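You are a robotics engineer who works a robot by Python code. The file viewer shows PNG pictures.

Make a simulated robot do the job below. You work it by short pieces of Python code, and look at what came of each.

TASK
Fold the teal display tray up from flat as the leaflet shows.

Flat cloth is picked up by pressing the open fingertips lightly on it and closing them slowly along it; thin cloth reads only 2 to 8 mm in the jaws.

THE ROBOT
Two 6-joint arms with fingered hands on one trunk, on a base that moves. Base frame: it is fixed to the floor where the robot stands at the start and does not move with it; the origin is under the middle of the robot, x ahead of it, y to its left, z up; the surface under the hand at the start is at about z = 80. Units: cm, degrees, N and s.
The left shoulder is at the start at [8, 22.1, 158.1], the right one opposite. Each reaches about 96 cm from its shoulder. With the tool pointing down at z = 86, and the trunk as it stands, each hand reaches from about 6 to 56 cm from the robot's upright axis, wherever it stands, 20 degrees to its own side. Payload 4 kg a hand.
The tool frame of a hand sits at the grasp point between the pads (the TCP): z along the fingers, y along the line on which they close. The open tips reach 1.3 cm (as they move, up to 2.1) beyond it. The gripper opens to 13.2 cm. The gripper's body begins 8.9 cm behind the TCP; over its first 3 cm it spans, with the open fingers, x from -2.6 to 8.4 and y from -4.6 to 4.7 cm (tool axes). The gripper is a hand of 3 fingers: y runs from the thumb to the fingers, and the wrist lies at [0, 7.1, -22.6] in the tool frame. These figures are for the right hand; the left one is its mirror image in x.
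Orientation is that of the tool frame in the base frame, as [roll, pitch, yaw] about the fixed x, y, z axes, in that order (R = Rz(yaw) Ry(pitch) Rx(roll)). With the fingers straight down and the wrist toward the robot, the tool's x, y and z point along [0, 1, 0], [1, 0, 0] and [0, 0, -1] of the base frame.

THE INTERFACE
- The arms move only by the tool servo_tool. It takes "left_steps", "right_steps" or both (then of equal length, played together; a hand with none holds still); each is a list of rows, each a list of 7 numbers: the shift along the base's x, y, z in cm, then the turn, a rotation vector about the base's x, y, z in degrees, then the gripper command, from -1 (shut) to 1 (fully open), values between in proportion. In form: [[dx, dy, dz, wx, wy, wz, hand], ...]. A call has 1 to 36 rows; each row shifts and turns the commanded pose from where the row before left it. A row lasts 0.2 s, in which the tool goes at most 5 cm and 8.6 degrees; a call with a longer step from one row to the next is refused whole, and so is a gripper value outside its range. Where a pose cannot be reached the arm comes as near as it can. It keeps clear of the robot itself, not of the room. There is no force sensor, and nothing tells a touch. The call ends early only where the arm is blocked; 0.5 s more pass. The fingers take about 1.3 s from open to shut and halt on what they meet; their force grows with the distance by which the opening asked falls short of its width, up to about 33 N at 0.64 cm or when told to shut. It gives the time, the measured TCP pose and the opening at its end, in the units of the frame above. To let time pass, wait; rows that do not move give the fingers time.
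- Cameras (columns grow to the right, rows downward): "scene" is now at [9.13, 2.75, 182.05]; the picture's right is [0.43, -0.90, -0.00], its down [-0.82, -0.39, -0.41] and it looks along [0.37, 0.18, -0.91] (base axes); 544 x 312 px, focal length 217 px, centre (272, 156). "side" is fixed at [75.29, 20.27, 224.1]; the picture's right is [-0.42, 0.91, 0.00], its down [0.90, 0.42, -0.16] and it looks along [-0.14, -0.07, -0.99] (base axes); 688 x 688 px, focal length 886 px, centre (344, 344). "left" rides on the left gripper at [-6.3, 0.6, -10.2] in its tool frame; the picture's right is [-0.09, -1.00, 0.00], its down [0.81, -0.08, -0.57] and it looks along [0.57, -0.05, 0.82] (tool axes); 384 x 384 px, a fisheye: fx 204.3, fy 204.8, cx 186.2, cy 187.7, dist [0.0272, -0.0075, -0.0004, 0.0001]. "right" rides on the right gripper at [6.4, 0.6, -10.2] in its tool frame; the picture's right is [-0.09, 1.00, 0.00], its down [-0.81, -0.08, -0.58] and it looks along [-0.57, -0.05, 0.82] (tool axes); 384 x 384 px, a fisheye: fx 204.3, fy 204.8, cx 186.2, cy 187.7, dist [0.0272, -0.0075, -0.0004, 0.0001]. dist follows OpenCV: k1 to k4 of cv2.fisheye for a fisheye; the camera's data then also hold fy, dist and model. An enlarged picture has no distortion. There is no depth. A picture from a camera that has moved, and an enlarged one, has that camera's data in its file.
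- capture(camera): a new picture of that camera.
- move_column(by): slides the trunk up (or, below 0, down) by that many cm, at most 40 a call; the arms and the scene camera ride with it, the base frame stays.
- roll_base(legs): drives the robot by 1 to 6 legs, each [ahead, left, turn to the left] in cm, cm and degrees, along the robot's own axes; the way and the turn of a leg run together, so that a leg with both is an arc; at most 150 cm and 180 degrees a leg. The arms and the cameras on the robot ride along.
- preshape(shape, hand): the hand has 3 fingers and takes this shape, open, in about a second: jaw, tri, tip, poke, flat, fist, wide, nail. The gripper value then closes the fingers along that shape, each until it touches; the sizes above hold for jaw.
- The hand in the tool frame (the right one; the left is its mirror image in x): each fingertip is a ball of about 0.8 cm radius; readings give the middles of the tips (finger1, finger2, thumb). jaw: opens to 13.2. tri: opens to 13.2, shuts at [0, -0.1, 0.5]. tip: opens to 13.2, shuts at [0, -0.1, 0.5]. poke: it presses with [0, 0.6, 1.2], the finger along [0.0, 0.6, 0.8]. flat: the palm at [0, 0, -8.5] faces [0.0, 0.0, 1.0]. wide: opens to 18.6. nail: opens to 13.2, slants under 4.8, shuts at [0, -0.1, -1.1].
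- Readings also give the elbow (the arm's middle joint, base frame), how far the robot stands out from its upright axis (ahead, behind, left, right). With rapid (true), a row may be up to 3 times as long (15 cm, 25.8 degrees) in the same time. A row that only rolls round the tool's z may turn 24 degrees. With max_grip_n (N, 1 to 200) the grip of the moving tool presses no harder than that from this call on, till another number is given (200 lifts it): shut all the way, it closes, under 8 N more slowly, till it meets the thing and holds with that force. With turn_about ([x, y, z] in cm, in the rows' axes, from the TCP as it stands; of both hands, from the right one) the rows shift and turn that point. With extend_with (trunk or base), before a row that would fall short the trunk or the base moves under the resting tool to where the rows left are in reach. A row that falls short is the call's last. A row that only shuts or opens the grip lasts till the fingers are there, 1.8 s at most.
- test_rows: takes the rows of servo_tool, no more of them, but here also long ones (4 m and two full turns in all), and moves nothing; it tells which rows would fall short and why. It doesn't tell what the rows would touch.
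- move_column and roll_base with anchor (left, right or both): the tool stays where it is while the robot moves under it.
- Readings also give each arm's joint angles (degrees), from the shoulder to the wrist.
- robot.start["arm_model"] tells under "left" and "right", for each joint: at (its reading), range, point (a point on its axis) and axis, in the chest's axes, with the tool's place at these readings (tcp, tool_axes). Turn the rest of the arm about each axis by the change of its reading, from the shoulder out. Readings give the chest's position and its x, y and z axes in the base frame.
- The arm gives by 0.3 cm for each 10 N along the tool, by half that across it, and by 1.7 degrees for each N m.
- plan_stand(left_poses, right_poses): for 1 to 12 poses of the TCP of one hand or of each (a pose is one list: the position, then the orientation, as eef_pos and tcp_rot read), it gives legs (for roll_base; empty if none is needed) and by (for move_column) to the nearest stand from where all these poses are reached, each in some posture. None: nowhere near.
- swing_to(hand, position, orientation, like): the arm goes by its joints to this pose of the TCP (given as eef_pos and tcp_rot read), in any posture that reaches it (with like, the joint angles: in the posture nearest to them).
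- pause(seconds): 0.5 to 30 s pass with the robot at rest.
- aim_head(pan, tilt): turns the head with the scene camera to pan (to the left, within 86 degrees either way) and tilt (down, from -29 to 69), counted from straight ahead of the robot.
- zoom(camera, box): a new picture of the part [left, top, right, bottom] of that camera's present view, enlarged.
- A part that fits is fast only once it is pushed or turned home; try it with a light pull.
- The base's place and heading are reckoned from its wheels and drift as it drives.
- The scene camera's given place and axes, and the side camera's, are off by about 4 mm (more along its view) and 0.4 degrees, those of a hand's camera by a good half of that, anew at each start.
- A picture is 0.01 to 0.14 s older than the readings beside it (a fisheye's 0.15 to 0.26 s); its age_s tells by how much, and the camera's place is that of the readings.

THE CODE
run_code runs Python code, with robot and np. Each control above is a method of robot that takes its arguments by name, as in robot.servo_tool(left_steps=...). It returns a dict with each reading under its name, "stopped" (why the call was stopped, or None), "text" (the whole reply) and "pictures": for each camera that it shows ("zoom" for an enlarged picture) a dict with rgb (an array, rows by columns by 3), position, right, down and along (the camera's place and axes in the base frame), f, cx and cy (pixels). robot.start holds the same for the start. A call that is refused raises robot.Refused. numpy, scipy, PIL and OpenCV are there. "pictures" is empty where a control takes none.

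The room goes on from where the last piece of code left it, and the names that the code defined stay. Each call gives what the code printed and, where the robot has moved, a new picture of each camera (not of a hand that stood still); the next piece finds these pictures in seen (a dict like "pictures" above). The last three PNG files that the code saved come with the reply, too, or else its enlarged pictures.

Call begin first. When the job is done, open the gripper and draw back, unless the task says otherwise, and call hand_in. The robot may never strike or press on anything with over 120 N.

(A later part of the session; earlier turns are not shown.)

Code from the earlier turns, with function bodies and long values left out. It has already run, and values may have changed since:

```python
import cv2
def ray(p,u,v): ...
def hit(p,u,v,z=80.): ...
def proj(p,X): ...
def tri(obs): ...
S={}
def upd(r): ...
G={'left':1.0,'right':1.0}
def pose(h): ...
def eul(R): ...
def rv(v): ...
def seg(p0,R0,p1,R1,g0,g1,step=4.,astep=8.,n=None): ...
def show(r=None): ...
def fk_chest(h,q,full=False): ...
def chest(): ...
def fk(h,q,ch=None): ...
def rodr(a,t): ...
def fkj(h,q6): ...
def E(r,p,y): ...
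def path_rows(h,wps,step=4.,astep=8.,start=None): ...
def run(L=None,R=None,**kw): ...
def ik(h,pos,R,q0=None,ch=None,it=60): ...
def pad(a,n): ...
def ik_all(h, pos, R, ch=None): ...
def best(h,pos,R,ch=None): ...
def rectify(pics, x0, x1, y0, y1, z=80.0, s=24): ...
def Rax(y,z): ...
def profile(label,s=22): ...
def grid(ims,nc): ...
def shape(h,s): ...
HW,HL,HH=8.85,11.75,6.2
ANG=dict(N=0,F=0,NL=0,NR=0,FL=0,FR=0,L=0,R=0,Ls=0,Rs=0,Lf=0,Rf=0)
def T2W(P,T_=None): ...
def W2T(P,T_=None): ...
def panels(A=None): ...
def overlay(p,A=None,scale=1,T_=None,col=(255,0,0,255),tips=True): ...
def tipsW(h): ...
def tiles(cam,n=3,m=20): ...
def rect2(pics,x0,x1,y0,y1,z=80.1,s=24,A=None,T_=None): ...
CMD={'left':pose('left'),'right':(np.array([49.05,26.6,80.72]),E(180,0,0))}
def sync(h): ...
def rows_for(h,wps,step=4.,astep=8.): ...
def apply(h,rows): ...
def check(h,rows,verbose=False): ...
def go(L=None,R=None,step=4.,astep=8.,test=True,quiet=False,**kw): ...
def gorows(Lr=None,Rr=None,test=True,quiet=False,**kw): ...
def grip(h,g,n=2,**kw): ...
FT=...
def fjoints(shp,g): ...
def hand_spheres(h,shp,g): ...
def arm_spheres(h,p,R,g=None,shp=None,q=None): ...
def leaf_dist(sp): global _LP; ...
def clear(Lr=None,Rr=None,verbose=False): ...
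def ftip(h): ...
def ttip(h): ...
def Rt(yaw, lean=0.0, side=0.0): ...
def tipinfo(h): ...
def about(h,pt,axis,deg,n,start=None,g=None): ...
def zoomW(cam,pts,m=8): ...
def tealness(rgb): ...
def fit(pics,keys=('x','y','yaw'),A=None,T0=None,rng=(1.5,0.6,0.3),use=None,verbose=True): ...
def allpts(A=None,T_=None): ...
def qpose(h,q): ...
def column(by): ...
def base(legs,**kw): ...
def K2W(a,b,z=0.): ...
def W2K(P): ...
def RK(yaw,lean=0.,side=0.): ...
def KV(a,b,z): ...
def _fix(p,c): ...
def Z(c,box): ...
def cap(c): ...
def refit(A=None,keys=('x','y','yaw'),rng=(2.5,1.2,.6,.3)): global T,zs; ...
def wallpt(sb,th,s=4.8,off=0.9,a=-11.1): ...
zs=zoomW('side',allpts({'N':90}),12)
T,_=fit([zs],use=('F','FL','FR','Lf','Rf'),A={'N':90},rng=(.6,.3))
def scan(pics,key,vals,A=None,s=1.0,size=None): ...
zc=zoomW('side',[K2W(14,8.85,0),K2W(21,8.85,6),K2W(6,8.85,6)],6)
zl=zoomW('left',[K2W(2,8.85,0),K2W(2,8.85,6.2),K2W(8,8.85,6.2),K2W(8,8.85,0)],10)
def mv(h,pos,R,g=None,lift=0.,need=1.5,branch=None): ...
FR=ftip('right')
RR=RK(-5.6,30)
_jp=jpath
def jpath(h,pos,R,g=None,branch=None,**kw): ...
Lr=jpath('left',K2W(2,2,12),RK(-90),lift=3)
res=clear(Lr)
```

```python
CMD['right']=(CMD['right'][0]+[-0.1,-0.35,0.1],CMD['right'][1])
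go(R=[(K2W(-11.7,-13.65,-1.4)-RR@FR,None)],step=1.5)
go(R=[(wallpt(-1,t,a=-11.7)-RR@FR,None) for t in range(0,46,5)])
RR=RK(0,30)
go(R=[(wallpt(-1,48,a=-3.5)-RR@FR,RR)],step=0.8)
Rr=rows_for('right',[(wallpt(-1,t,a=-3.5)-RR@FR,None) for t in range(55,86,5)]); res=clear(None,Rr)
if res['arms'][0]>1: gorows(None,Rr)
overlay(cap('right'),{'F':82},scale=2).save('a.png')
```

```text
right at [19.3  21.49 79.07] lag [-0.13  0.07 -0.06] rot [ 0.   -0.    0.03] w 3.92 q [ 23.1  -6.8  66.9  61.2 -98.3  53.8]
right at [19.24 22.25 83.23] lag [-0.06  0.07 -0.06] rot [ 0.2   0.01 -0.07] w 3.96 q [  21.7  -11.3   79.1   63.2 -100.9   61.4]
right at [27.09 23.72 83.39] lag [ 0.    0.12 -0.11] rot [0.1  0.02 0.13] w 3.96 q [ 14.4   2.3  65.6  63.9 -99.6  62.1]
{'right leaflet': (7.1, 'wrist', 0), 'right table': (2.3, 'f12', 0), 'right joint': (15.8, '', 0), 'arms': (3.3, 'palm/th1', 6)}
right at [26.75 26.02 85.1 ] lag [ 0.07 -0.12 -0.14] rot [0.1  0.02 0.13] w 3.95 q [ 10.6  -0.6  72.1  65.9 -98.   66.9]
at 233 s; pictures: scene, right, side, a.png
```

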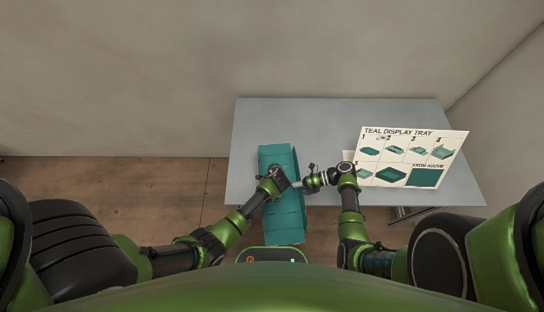

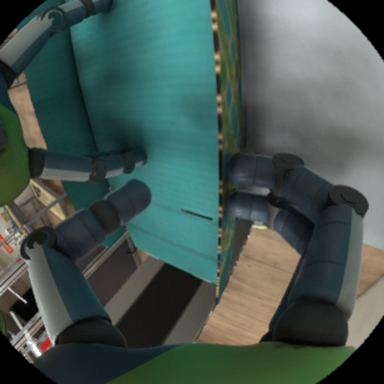

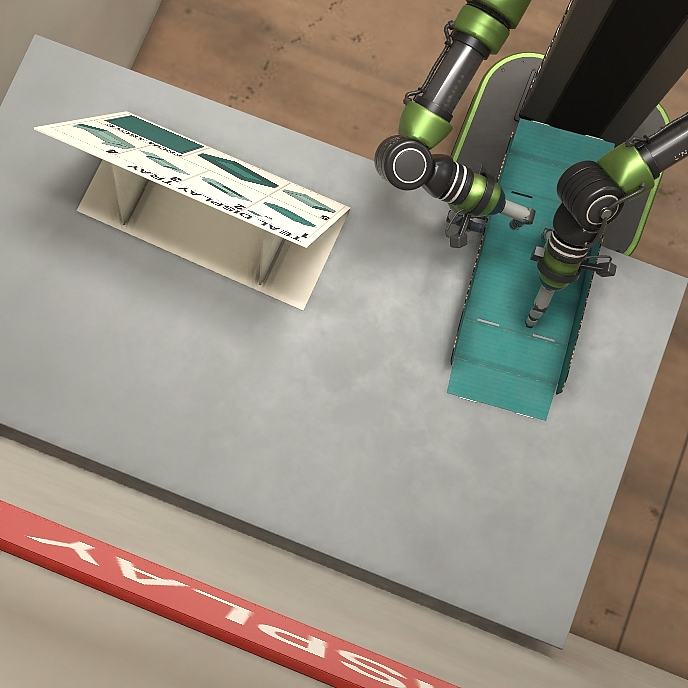

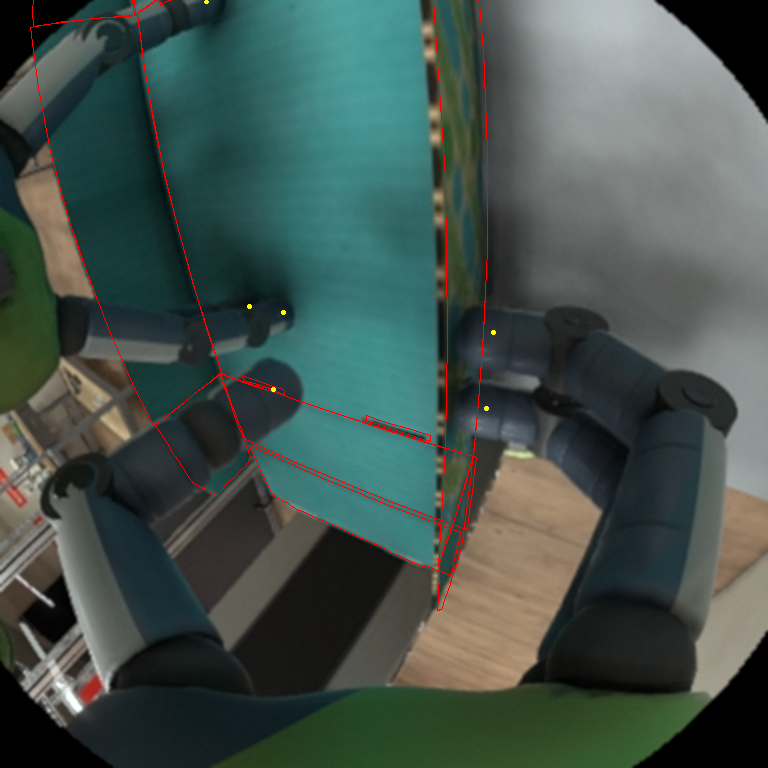

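```python
Rr=rows_for('right',[(K2W(-3.5,-15,5.2)-RR@FR,None)],step=1.5); clear(None,Rr); gorows(None,Rr)
shape('right','flat'); FR=ftip('right'); print(S['right_fingertips'],W2K(tipsW('right')))
RR=RK(0,38)
Rr=rows_for('right',[(K2W(-1,-14.5,4.2)-RR@FR,RR)]+[(wallpt(-1,t,s=5,a=-1)-RR@FR,None) for t in list(range(52,123,6))+[123]],step=1.5); res=clear(None,Rr)
if res['arms'][0]>1 and res['right leaflet'][0]>1.5:
    gorows(None,Rr); print(W2K(tipsW('right')))
    upd(robot.pause(seconds=3))
    o1=overlay(cap('right'),{'F':122},scale=688/384)
    go(R=[(wallpt(-1,t,s=5,a=-1)-RR@FR,None) for t in range(116,59,-8)])
    zs=zoomW('side',allpts({'F':90}),12)
    T,_=fit([zs],use=('Lf','Rf'),A={'F':90},rng=(.6,.3))
    zc=zoomW('side',[K2W(14,-8.85,0),K2W(21,-8.85,6),K2W(6,-8.85,6)],6)
    grid([o1,overlay(cap('right'),{'F':88},scale=688/384),overlay(zc,{'F':88}),overlay(zs,{'F':88})],2).save('a.png')
```

```text
{'right leaflet': (7.0, 'wrist', 3), 'right table': (3.7, 'f12', 0), 'right joint': (11.0, '', 3), 'arms': (4.3, 'palm/th1', 0)}
right at [27.53 21.34 85.64] lag [ 0.08 -0.02 -0.09] rot [ 0.11 -0.08  0.03] w 3.95 q [  17.7    1.9   70.3   63.2 -104.2   64.5]
[[1.18, 2.86, 1.54], [-1.29, 2.89, 1.59], [0.1, 2.24, 0.12]] [[ -2.23 -13.83   2.88]
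 [ -4.7  -13.83   2.82]
 [ -3.32 -14.01   4.42]]
{'right leaflet': (3.7, 'wrist', 4), 'right table': (3.7, 'f1tip', 0), 'right joint': (6.5, '', 2), 'arms': (4.7, 'f10/f2tip', 16)}
right at [28.9  28.26 87.78] lag [ 0.01  0.09 -0.01] rot [ 0.1   0.02 -0.17] w 0.0 q [  9.8   3.5  67.4  73.6 -99.9  67.8]
[[ 0.24 -5.4   5.97]
 [-2.19 -5.44  5.94]
 [-0.91 -7.91  6.11]]
right at [29.61 23.12 86.94] lag [-0.11  0.13 -0.04] rot [ 0.3   0.05 -0.17] w 0.0 q [  17.4    7.    61.6   70.  -106.    63.4]
fit {'x': 28.98, 'y': 33.84, 'yaw': -80.83} n 0 inl 0
at 245 s; pictures: scene, right, side, a.png
```

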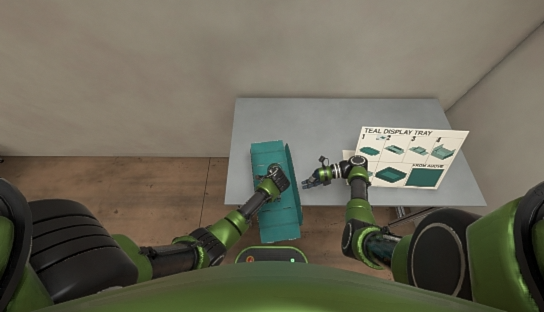

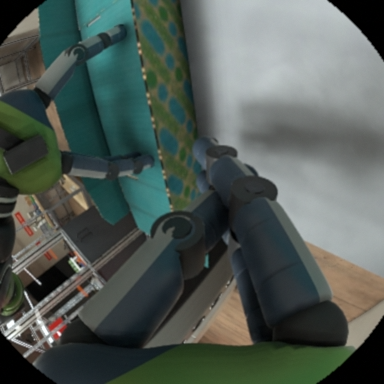

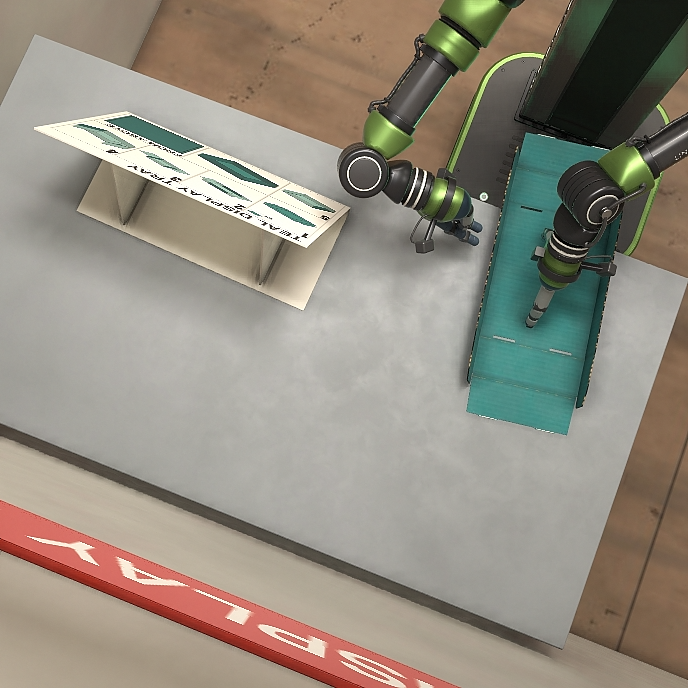

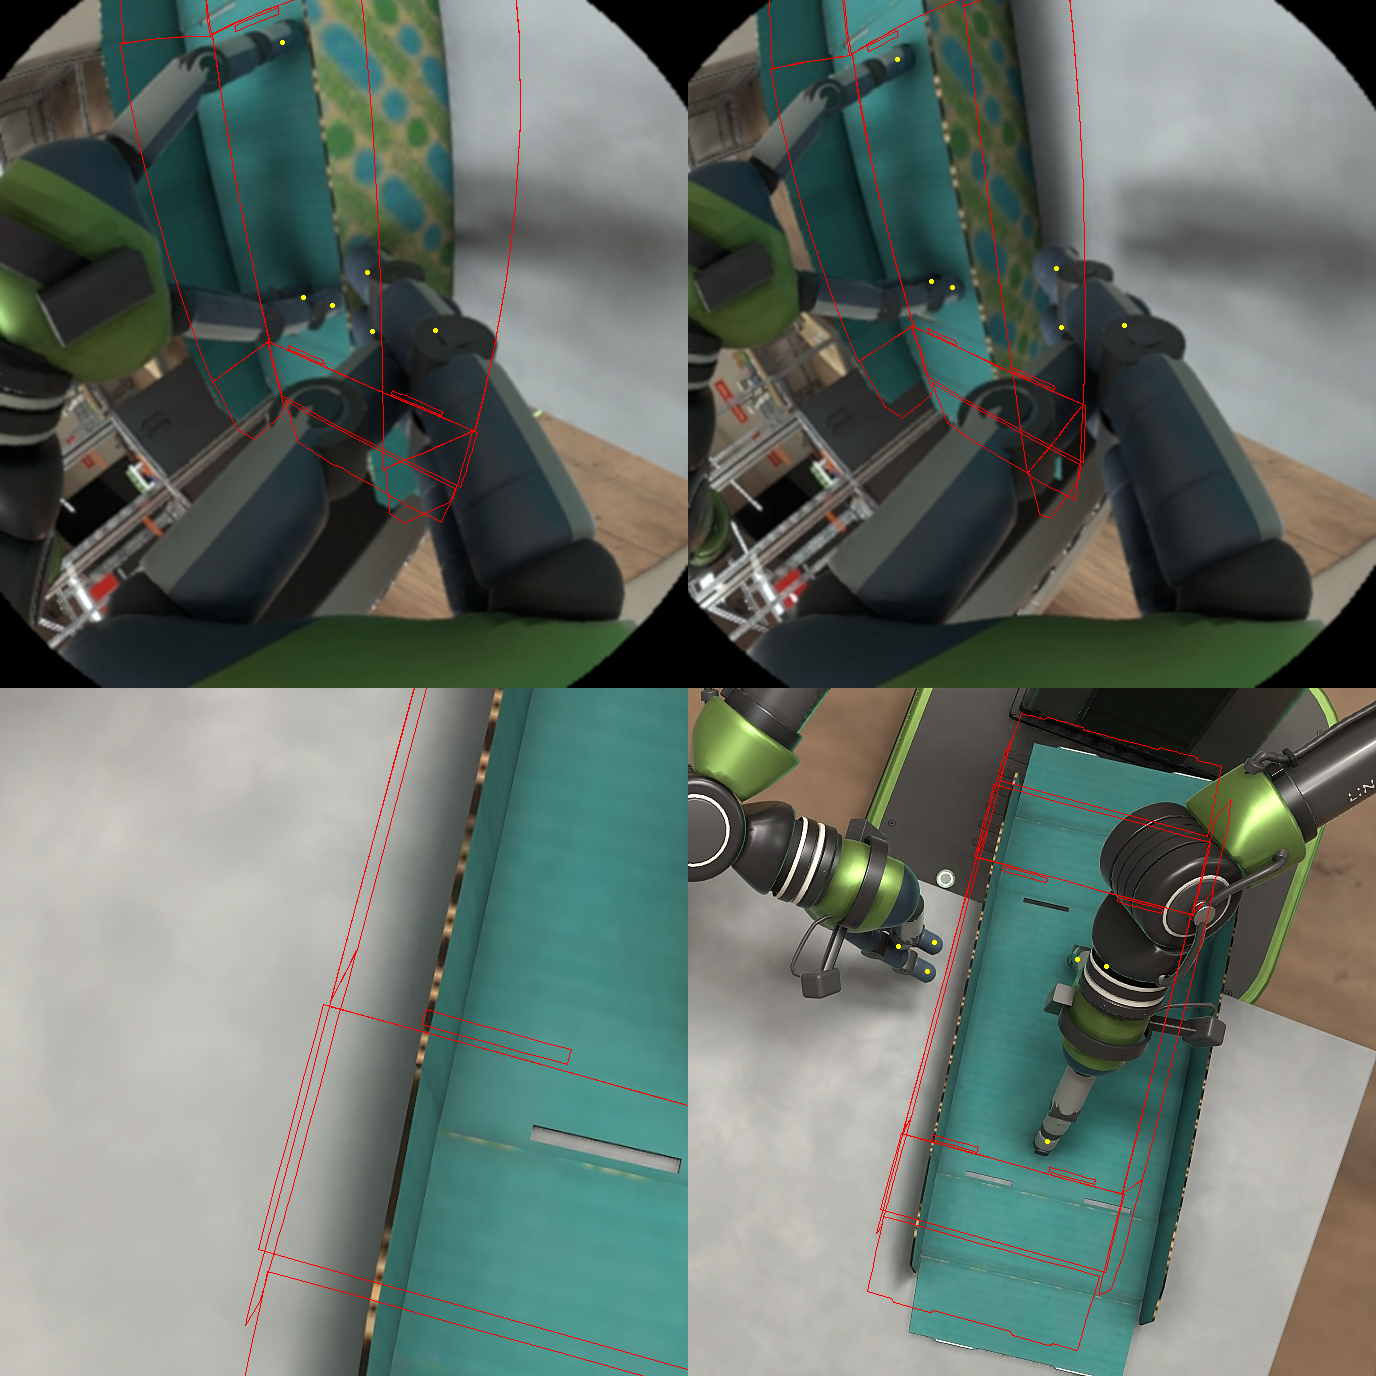

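```python
T['c']=np.array([30.2,37.2]); T['yaw']=-82.5; ANG['F']=80
zs=zoomW('side',allpts(),15)
T,_=fit([zs],use=('Lf','Rf'),rng=(1.5,.8,.4,.3))
_,A=fit([zs],keys=('F',),use=('F','FL','FR'),rng=(.8,.4,.3))
print(W2K(tipsW('left')),pose('left')[0]-CMD['left'][0],S['right_fingertips'])
zc=zoomW('side',[K2W(14,-8.85,0),K2W(21,-8.85,6),K2W(6,-8.85,6)],6)
grid([overlay(zc,A),overlay(zs,A)],2).save('a.png')
```

```text
fit {'x': 30.29, 'y': 36.78, 'yaw': -78.23} n 74 inl 50
fit {'F': 78.53} n 105 inl 84
[[-7.25  0.87  0.69]
 [-7.3  -1.47  0.69]
 [ 7.66 -0.99  0.85]] [-0.08  0.05  0.5 ] [[1.18, 1.09, 1.49], [-1.22, 1.18, 1.44], [-0.07, 3.05, -0.4]]
at 245 s; pictures: a.png
```

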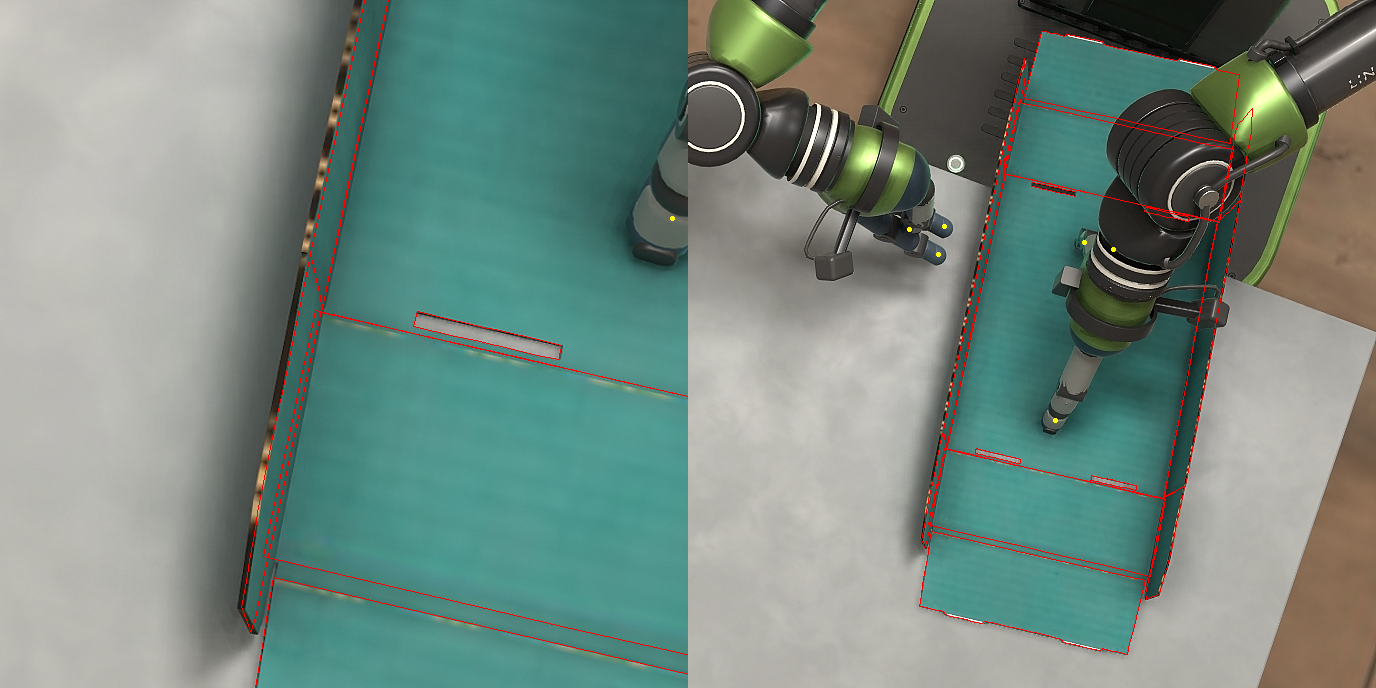

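```python
ANG['F']=78.5
go(L=[(CMD['left'][0]+[0,0,2],None,None,2),(K2W(1.5,1.5,2.6),RK(-90))],quiet=True)
go(L=[(K2W(1.5,1.5,0.5),None,None,4)])
FR=ftip('right'); RR=RK(-2,30)
Rr=rows_for('right',[(wallpt(-1,66,s=4.9,a=0.5)-RR@FR,RR)]+[(wallpt(-1,t,s=4.9,a=0.5)-RR@FR,None) for t in range(74,105,6)],step=1.5); res=clear(None,Rr)
if res['arms'][0]>1 and res['right leaflet'][0]>1.5:
    gorows(None,Rr); print(W2K(tipsW('right')))
    zs=zoomW('side',allpts(),15); T,_=fit([zs],use=('Lf','Rf'),rng=(1.5,.8,.4,.3))
    Rr=rows_for('right',[(wallpt(-1,t,s=4.9,a=0.5)-RR@FR,None) for t in (108,112,116,120,123.5)]); res=clear(None,Rr)
    gorows(None,Rr); print(W2K(tipsW('right')))
    upd(robot.pause(seconds=3))
    o1=overlay(cap('right'),{'F':123},scale=688/384)
    go(R=[(wallpt(-1,t,s=5,a=0.5)-RR@FR,None) for t in range(116,67,-8)])
    zs=zoomW('side',allpts({'F':90}),12)
    T,_=fit([zs],use=('Lf','Rf'),A={'F':90},rng=(1.5,.6,.3))
    zc=zoomW('side',[K2W(14,-8.85,0),K2W(21,-8.85,6),K2W(6,-8.85,6)],6)
    grid([o1,overlay(cap('right'),{'F':88},scale=688/384),overlay(zc,{'F':88}),overlay(zs,{'F':88})],2).save('a.png')
```

```text
left at [31.41 38.56 81.3 ] lag [-0.04  0.    0.7 ] rot [-0.02  0.1  -0.07] w 13.0 q [ -35.3    3.2   72.7  -34.8  -50.1 -120.2]
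{'right leaflet': (3.7, 'wrist', 1), 'right table': (3.5, 'f1tip', 2), 'right joint': (12.1, '', 0), 'arms': (6.9, 'neck/th0', 8)}
right at [32.28 29.09 86.86] lag [-0.2   0.32 -0.05] rot [-0.05 -0.31 -0.17] w 0.0 q [  5.4   7.4  66.   67.5 -94.3  70.3]
[[  1.58  -8.32   4.87]
 [ -0.85  -8.28   4.82]
 [  0.21 -10.78   5.59]]
fit {'x': 30.31, 'y': 36.77, 'yaw': -78.22} n 85 inl 56
{'right leaflet': (7.0, 'wrist', 0), 'right table': (4.0, 'f1tip', 4), 'right joint': (20.9, '', 0), 'arms': (5.3, 'neck/th0', 4)}
right at [32.02 30.58 86.53] lag [-0.15  0.21  0.01] rot [-0.06 -0.21  0.13] w 0.0 q [  3.2   7.3  65.3  68.1 -92.1  70.4]
[[ 1.6  -6.79  4.53]
 [-0.83 -6.76  4.49]
 [ 0.25 -9.25  5.26]]
right at [33.   26.11 86.06] lag [-0.12  0.3  -0.18] rot [ 0.03 -0.2  -0.07] w 0.0 q [  9.5   9.5  61.8  66.  -97.2  66.8]
fit {'x': 30.28, 'y': 36.76, 'yaw': -78.19} n 89 inl 70
at 257 s; pictures: scene, right, left, side, a.png
```

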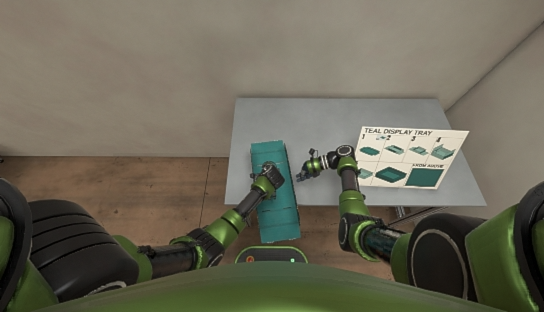

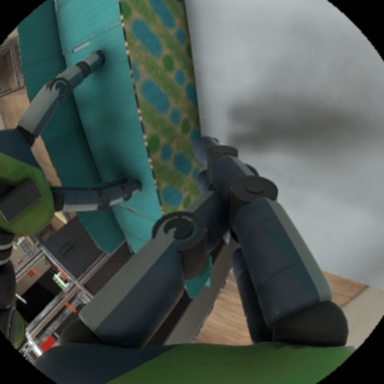

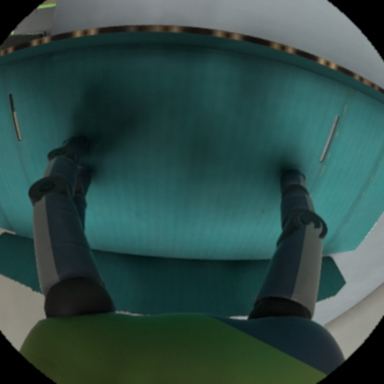

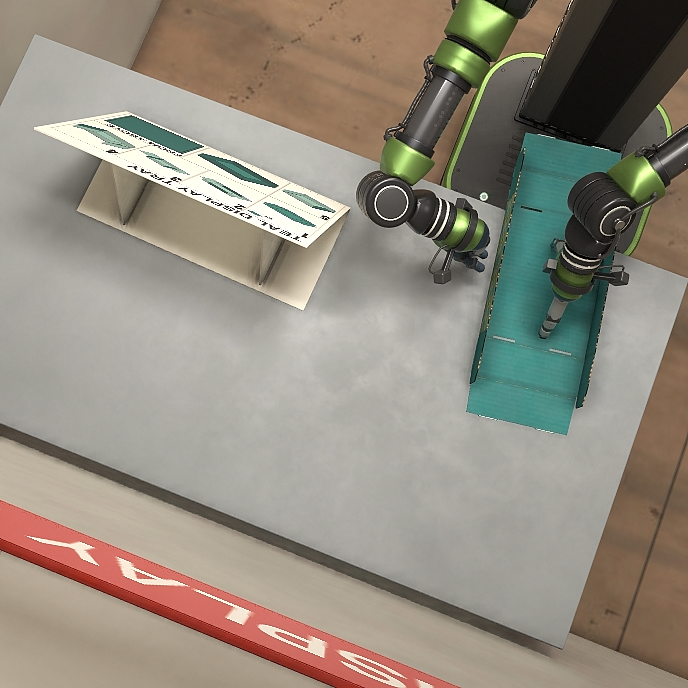

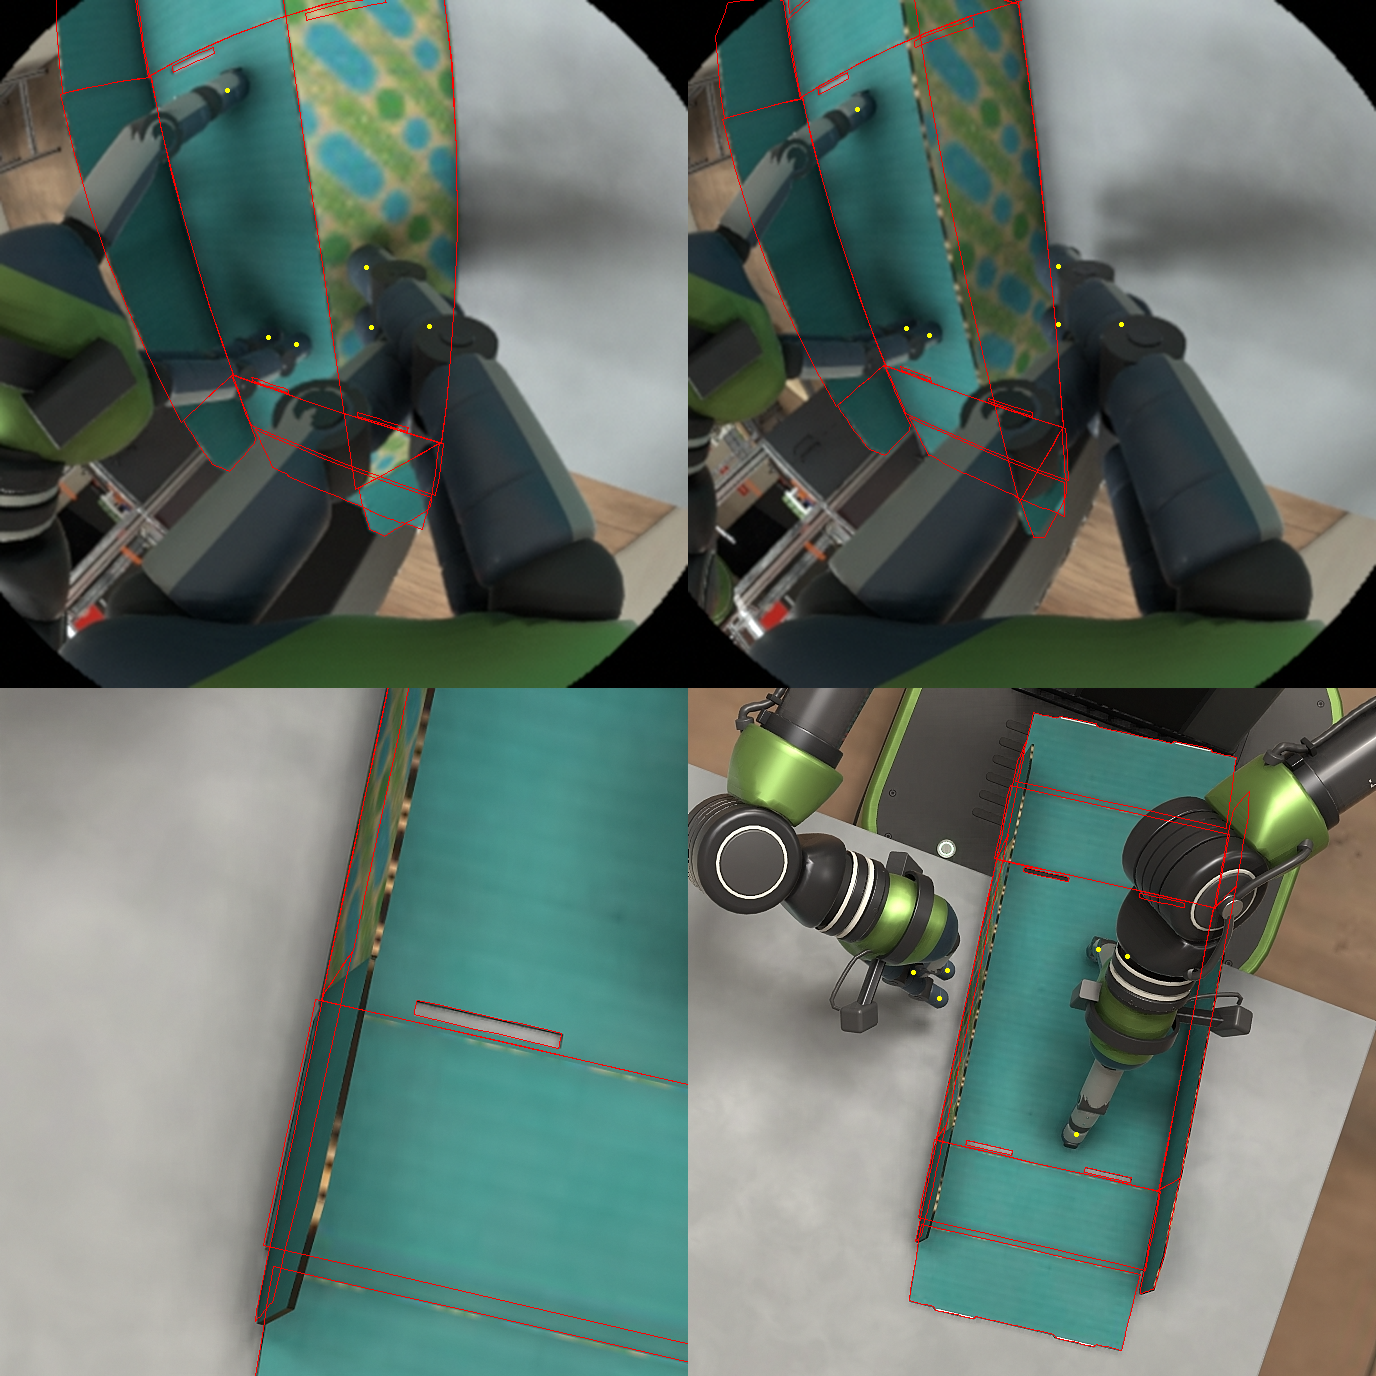

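```python
def edge_pts(key,A):
    P=panels(A)[key]
    if key in('N','F'): a,b=P[2],P[3]
    elif key in('NL','NR','FL','FR'): a,b=P[4],P[5]
    return T2W(np.linspace(a,b,240))
def edge_angle(p,key,vals,A=None,var=None,show=False):
    rgb=p['rgb'].astype(np.float32); tan=((rgb[...,0]-rgb[...,2])>25)&(rgb[...,0]>rgb[...,1]+5); dark=rgb.max(2)<45
    m=cv2.GaussianBlur(tan.astype(np.float32),(0,0),0.8); md=cv2.GaussianBlur(dark.astype(np.float32),(0,0),0.8)
    sc=[]
    for v in vals:
        uv=proj(p,edge_pts(key,{**(A or {}),(var or key):v})).astype(np.float32)-.5
        f=lambda im:cv2.remap(im,uv[None,:,0],uv[None,:,1],cv2.INTER_LINEAR).mean()
        sc.append(np.sqrt(f(m)*f(md)))
    sc=np.array(sc); k=sc.argmax(); w=np.where(sc>0.6*sc[k],sc,0)*(abs(np.array(vals)-vals[k])<4)
    return float((w*vals).sum()/max(w.sum(),1e-9)),float(sc[k])
go(R=[(CMD['right'][0]+KV(-3,0,3),None)],quiet=True)
for key,sb in(('N',1),('F',-1)):
    zc=zoomW('side',[K2W(0,sb*8.85,6),K2W(12,sb*8.85,6)],12); print(key,edge_angle(zc,key,np.arange(75,105,.25)))
```

```text
N (90.40864290572662, 0.24838100373744965)
F (92.91386732098687, 0.2337915599346161)
at 258 s; pictures: scene, right, side, 443_zoom.png, 445_zoom.png
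```

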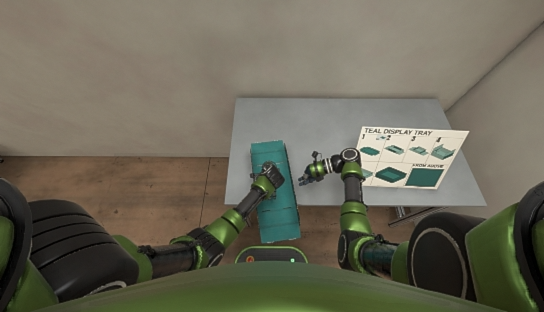

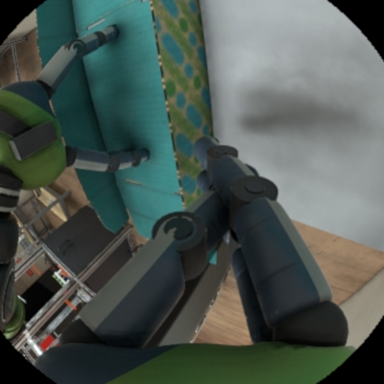

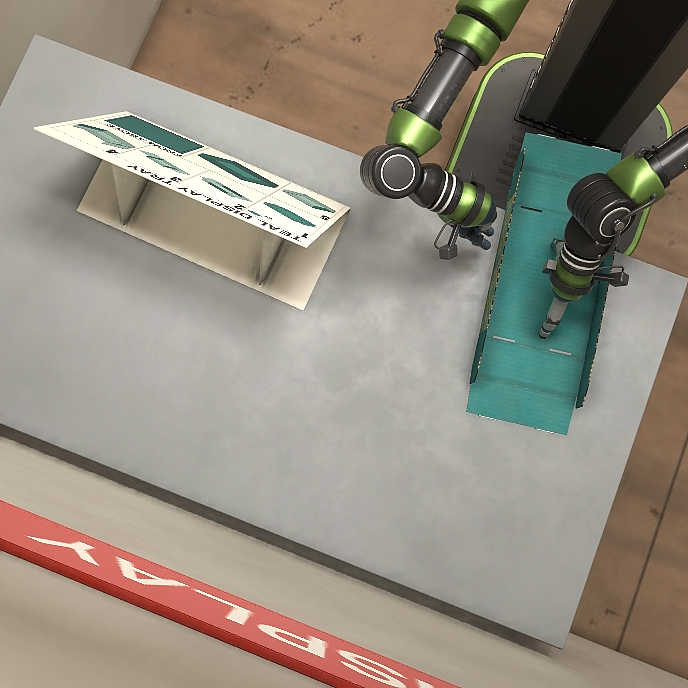

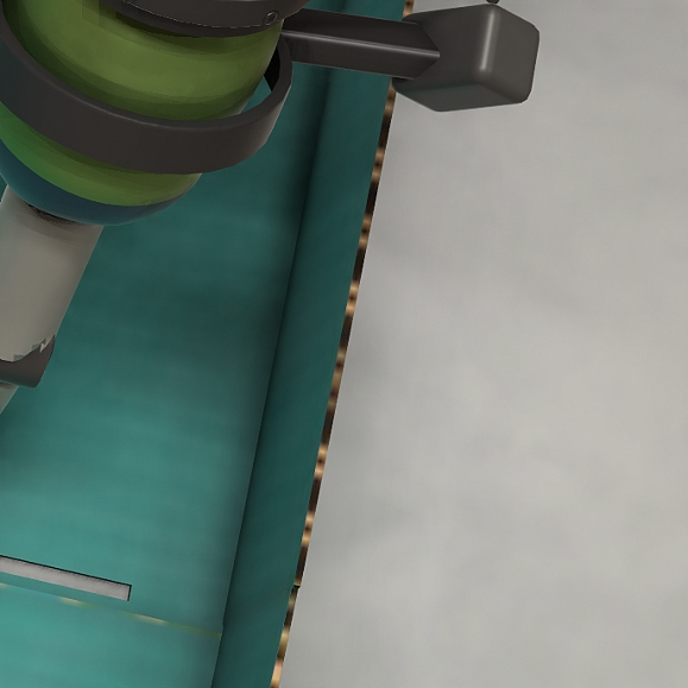

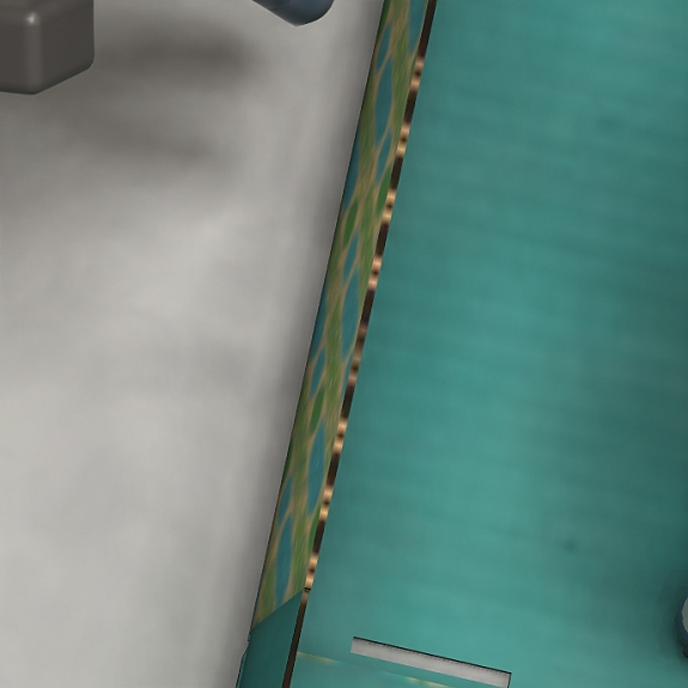

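```python
ANG['N']=90.4; ANG['F']=92.9
def wallang(key):
    sb=1 if key=='N' else -1
    zc=zoomW('side',[K2W(-11,sb*8.85,6),K2W(12,sb*8.85,6)],10); a,s_=edge_angle(zc,key,np.arange(60,110,.25)); print(key,round(a,1),round(s_,2)); return a
def shape(h,s):
    r=upd(robot.preshape(shape=s,hand=h)); G[h]=1.0; grip(h,1.0,n=4); print(h,s,S[h+'_fingertips']); return r
go(R=[(K2W(-3,-15,12),RK(-5,20))])
shape('right','jaw'); grip('right',0.0,n=3)
TR=ttip('right'); print(TR); RR=RK(0,12)
wp=[(K2W(-2,-7.2,9)-RR@TR,RR),(K2W(-2,-7.2,5.0)-RR@TR,None)]+[(wallpt(-1,t,s=5,off=-0.9,a=-2)-RR@TR,None) for t in (88,82,76,70,65,61)]
Rr=rows_for('right',wp,step=2); res=clear(None,Rr)
```

```text
right at [30.27 21.61 92.14] lag [-0.14  0.15  0.04] rot [ 0.19  0.12 -0.11] w 0.0 q [  12.4   -0.5   88.9   58.9 -102.4   80.9]
right jaw [[1.2, 7.44, 0.5], [-1.22, 7.45, 0.42], [-0.03, -7.5, 0.36]]
[ 0.   -4.14  0.39]
{'right leaflet': (8.1, 'wrist', 10), 'right table': (2.3, 'f1tip', 10), 'right joint': (15.1, '', 0), 'arms': (4.1, 'palm/th1', 3)}
at 263 s; pictures: scene, right, side
```

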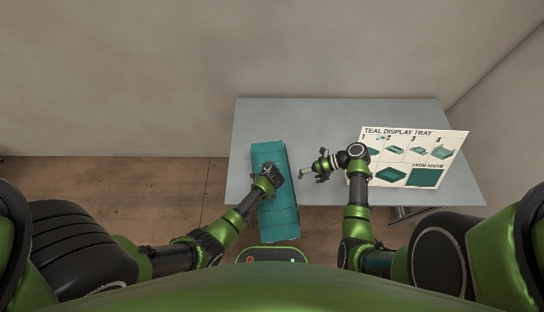

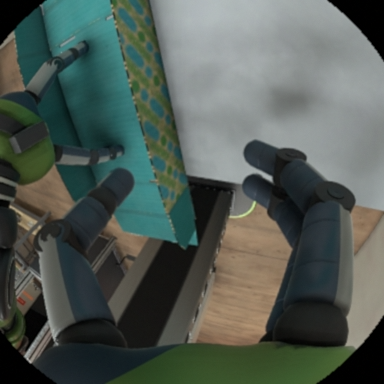

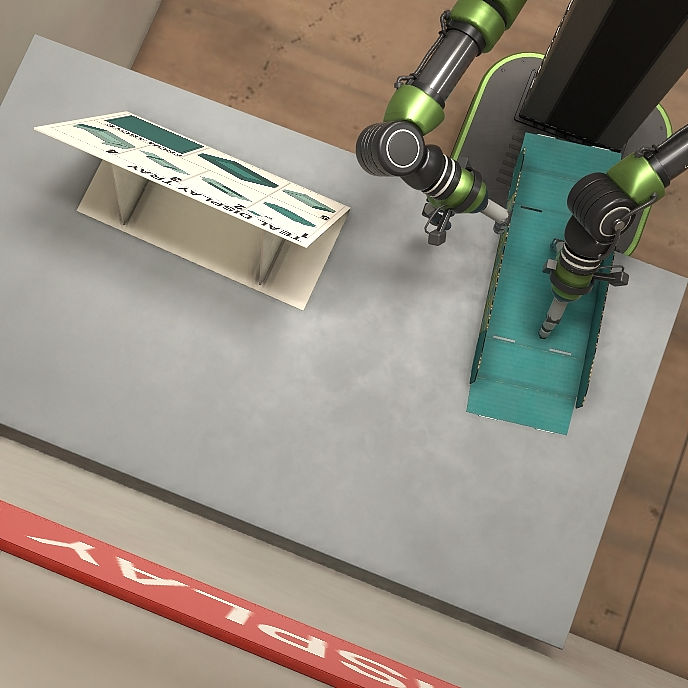

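```python
def ease(h,sb,ang,R_,tip,a=-2,first=True):
    wp=([(K2W(a,sb*6.8,9)-R_@tip,R_)] if first else [])+[(K2W(a,sb*6.8,5.0)-R_@tip,None)]+[(wallpt(sb,t,s=5,off=-0.9,a=a)-R_@tip,None) for t in np.linspace(88,ang,7)]
    kw={'L' if h=='left' else 'R':wp}; go(**kw,step=2,quiet=True); print(W2K(tipsW(h))[2])
    upd(robot.pause(seconds=1))
    kw={'L' if h=='left' else 'R':[(wallpt(sb,80,s=5,off=-0.9,a=a)-R_@tip,None,None,3),(K2W(a,sb*6.8,5.0)-R_@tip,None,None,2)]}; go(**kw,step=2,quiet=True)
def repose(use=('Lf','Rf'),rng=(1.5,.6,.3),A=None):
    global T,zs
    zs=zoomW('side',allpts(A),15); T,_=fit([zs],use=use,rng=rng,A=A)
ease('right',-1,61,RR,TR)
repose(); ANG['F']=wallang('F'); ANG['N']=wallang('N')
overlay(zs).save('a.png')
```

```text
[-2.   -9.92  4.75]
fit {'x': 30.3, 'y': 36.76, 'yaw': -78.21} n 82 inl 59
F 77.8 0.36
N 90.4 0.35
at 269 s; pictures: scene, right, side, a.png
```

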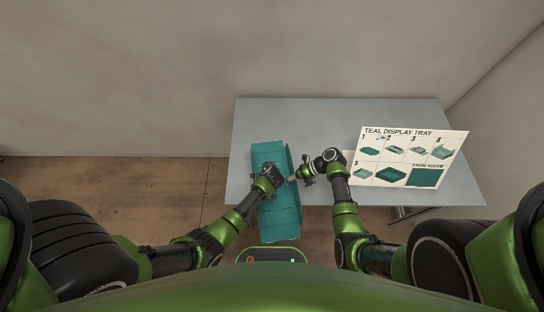

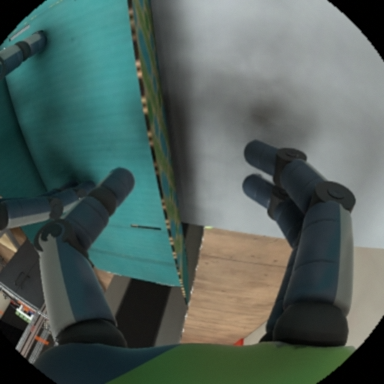

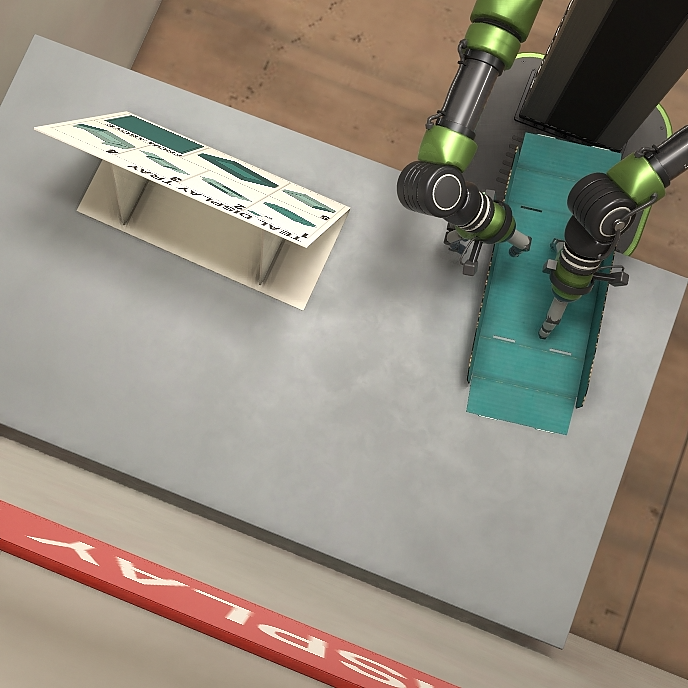

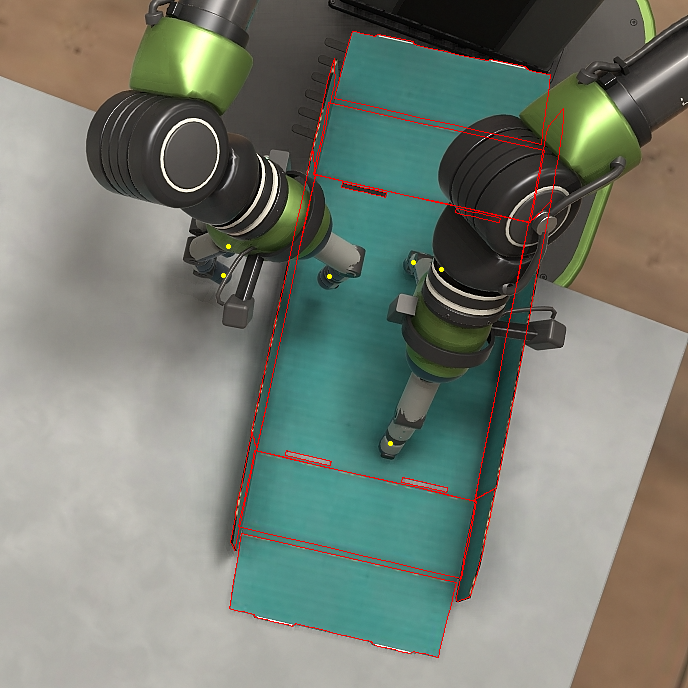

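```python
go(R=[(K2W(-2,-6.8,9)-RR@TR,None),(K2W(-3,-15,12),RK(-5,20))],quiet=True)
shape('right','flat'); grip('right',1.0,n=5); FR=ftip('right'); print(S['right_fingertips'])
RR=RK(-2,30)
def bendF(ang,hold=3):
    Rr=rows_for('right',[(wallpt(-1,66,s=4.9,a=0.5)-RR@FR,RR)]+[(wallpt(-1,t,s=4.9,a=0.5)-RR@FR,None) for t in np.linspace(74,ang,9)],step=2); res=clear(None,Rr)
    assert res['arms'][0]>1 and res['right leaflet'][0]>1.5
    gorows(None,Rr,quiet=True); print(W2K(tipsW('right')))
    upd(robot.pause(seconds=hold))
    go(R=[(wallpt(-1,t,s=5,a=0.5)-RR@FR,None) for t in np.linspace(ang-8,70,6)],quiet=True)
    repose(); ANG['F']=wallang('F')
bendF(116)
overlay(zs).save('a.png')
```

```text
right flat [[1.2, 2.33, 1.68], [-1.23, 2.28, 1.58], [0.04, 2.23, 0.27]]
[[1.2, 2.33, 1.68], [-1.23, 2.28, 1.58], [0.04, 2.23, 0.27]]
{'right leaflet': (4.9, 'wrist', 3), 'right table': (4.2, 'f1tip', 3), 'right joint': (14.0, '', 0), 'arms': (5.0, 'neck/th0', 12)}
[[ 1.6  -7.34  4.56]
 [-0.83 -7.26  4.68]
 [ 0.42 -7.92  5.83]]
fit {'x': 30.3, 'y': 36.76, 'yaw': -78.21} n 82 inl 57
F 89.4 0.44
at 281 s; pictures: scene, right, side, a.png
```

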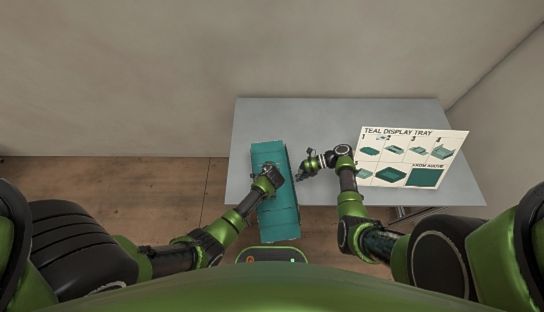

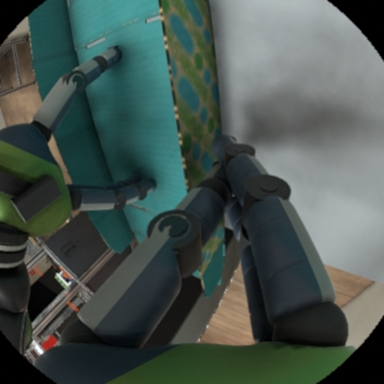

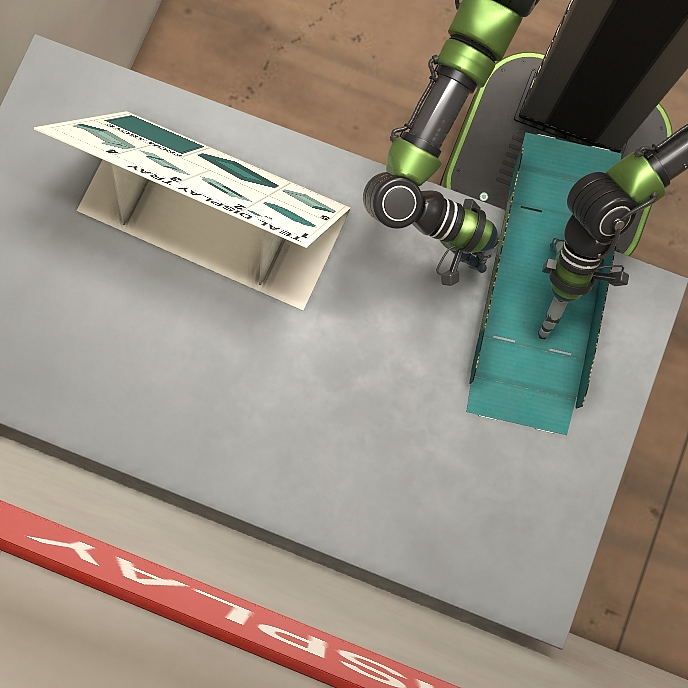

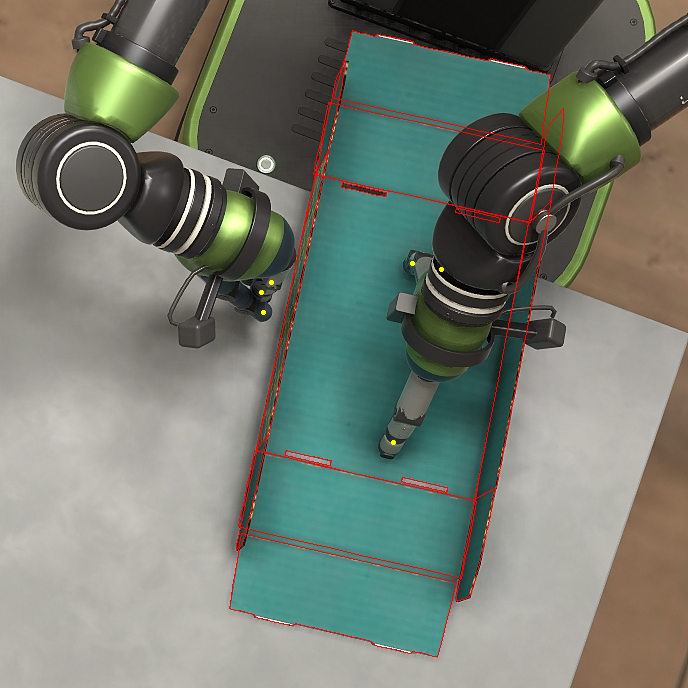

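```python
FT['flat']={1:([(3,-9),(3.3,-3.9),(2.9,-.4),(2.3,1.63)],[(-3,-8.8),(-.75,-4.4),(.8,-1.4),(2.2,.27)])}
def ear_pose(h,sa,sb,phi,R,s=5.2,z=3.4,gap=0.):
    f=np.radians(phi); o=K2W(sa*11.62,sb*HW,0); d=KV(sa*np.cos(f),-sb*np.sin(f),0); m=KV(sa*np.sin(f),sb*np.cos(f),0)
    sp,lab=hand_spheres(h,S[h+'_shape'],G[h]); tip=ftip(h)
    p=o+s*d+np.array([0,0,z])-R@tip
    C=p+sp[:,:3]@R.T-o; u=C@d; w=C@m; hz=C[:,2]
    top=np.interp(u,[0,5.9,8.4],[6.05,5.62,4.45])
    e=np.hypot(np.maximum(hz-top,0),np.maximum(np.maximum(u-8.4,-u),0)); r=sp[:,3]+0.1
    ok=e<r; need=np.sqrt(np.maximum(r**2-e**2,0))-w
    k=np.argmax(np.where(ok,need,-9)); 
    return p+m*(need[k]+gap),lab[k]
def ear_R(h,sa,phi,k=0.4,lean=12):
    return RK(sa*k*phi,lean) if h=='right' else RK(180-sa*k*phi,lean)
def ear_wps(h,sa,phis,**kw):
    sb=-1 if h=='right' else 1; out=[]
    for f in phis:
        R=ear_R(h,sa,max(f,0),**kw); p,l=ear_pose(h,sa,sb,f,R); out.append((p,R))
    return out
for sa in(1,-1):
    for f in(0,30,60,90,120):
        R=ear_R('right',sa,f); p,l=ear_pose('right',sa,-1,f,R); print(sa,f,W2K(p+R@FR),l,round(best('right',p,R),1))
```

```text
1 0 [ 16.82 -10.21   3.4 ] th2 -99
1 30 [16.79 -7.4   3.4 ] th2 -99
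1 60 [15.61 -5.15  3.4 ] f2tip -99
1 90 [13.49 -3.65  3.4 ] f2tip -99
1 120 [10.79 -3.33  3.4 ] f2tip -99
-1 0 [-16.82 -10.21   3.4 ] th2 24.7
-1 30 [-16.79  -7.4    3.4 ] th2 40.3
-1 60 [-15.61  -5.15   3.4 ] f1tip 41.4
-1 90 [-13.49  -3.65   3.4 ] f1tip 42.5
-1 120 [-10.79  -3.33   3.4 ] f1tip 39.8
at 281 s; pictures: none, as the robot has not moved
```

```python
c0,C0=chest()
for dz in(0,-3,-5,-7,-9):
    ch=(c0+[0,0,dz],C0); out=[]
    for h,sb in(('right',-1),):
        for sa in(1,-1):
            for k,lean in((0.4,12),(0.15,5)):
                ms=[]
                for f in(-10,30,60,90,120):
                    R=ear_R(h,sa,max(f,0),k,lean); p,l=ear_pose(h,sa,sb,f,R); ms.append(min(best(h,p,R,ch),best(h,p+[0,0,5],R,ch)))
                out.append((sa,k,np.round(ms)))
    print(dz,out)
```

```text
0 [(1, 0.4, array([-99, -99, -99, -99, -99])), (1, 0.15, array([-99., -99., -99.,  16.,  24.])), (-1, 0.4, array([18., 35., 35., 36., 33.])), (-1, 0.15, array([22., 32., 36., 38., 41.]))]
-3 [(1, 0.4, array([ 24., -99., -99., -99., -99.])), (1, 0.15, array([28., 23., 27., 24., 19.])), (-1, 0.4, array([15., 30., 30., 31., 29.])), (-1, 0.15, array([19., 29., 31., 33., 36.]))]
-5 [(1, 0.4, array([ 25., -99., -99., -99.,  -1.])), (1, 0.15, array([25., 26., 24., 21., 17.])), (-1, 0.4, array([13., 27., 26., 27., 27.])), (-1, 0.15, array([16., 27., 28., 30., 32.]))]
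-7 [(1, 0.4, array([22., 18., 12.,  5., -4.])), (1, 0.15, array([23., 23., 22., 18., 14.])), (-1, 0.4, array([11., 24., 23., 24., 25.])), (-1, 0.15, array([14., 23., 24., 26., 29.]))]
-9 [(1, 0.4, array([20., 16.,  9.,  2., -7.])), (1, 0.15, array([20., 21., 19., 16., 12.])), (-1, 0.4, array([ 9., 20., 20., 20., 22.])), (-1, 0.15, array([12., 20., 21., 23., 26.]))]
at 281 s; pictures: none, as the robot has not moved
```

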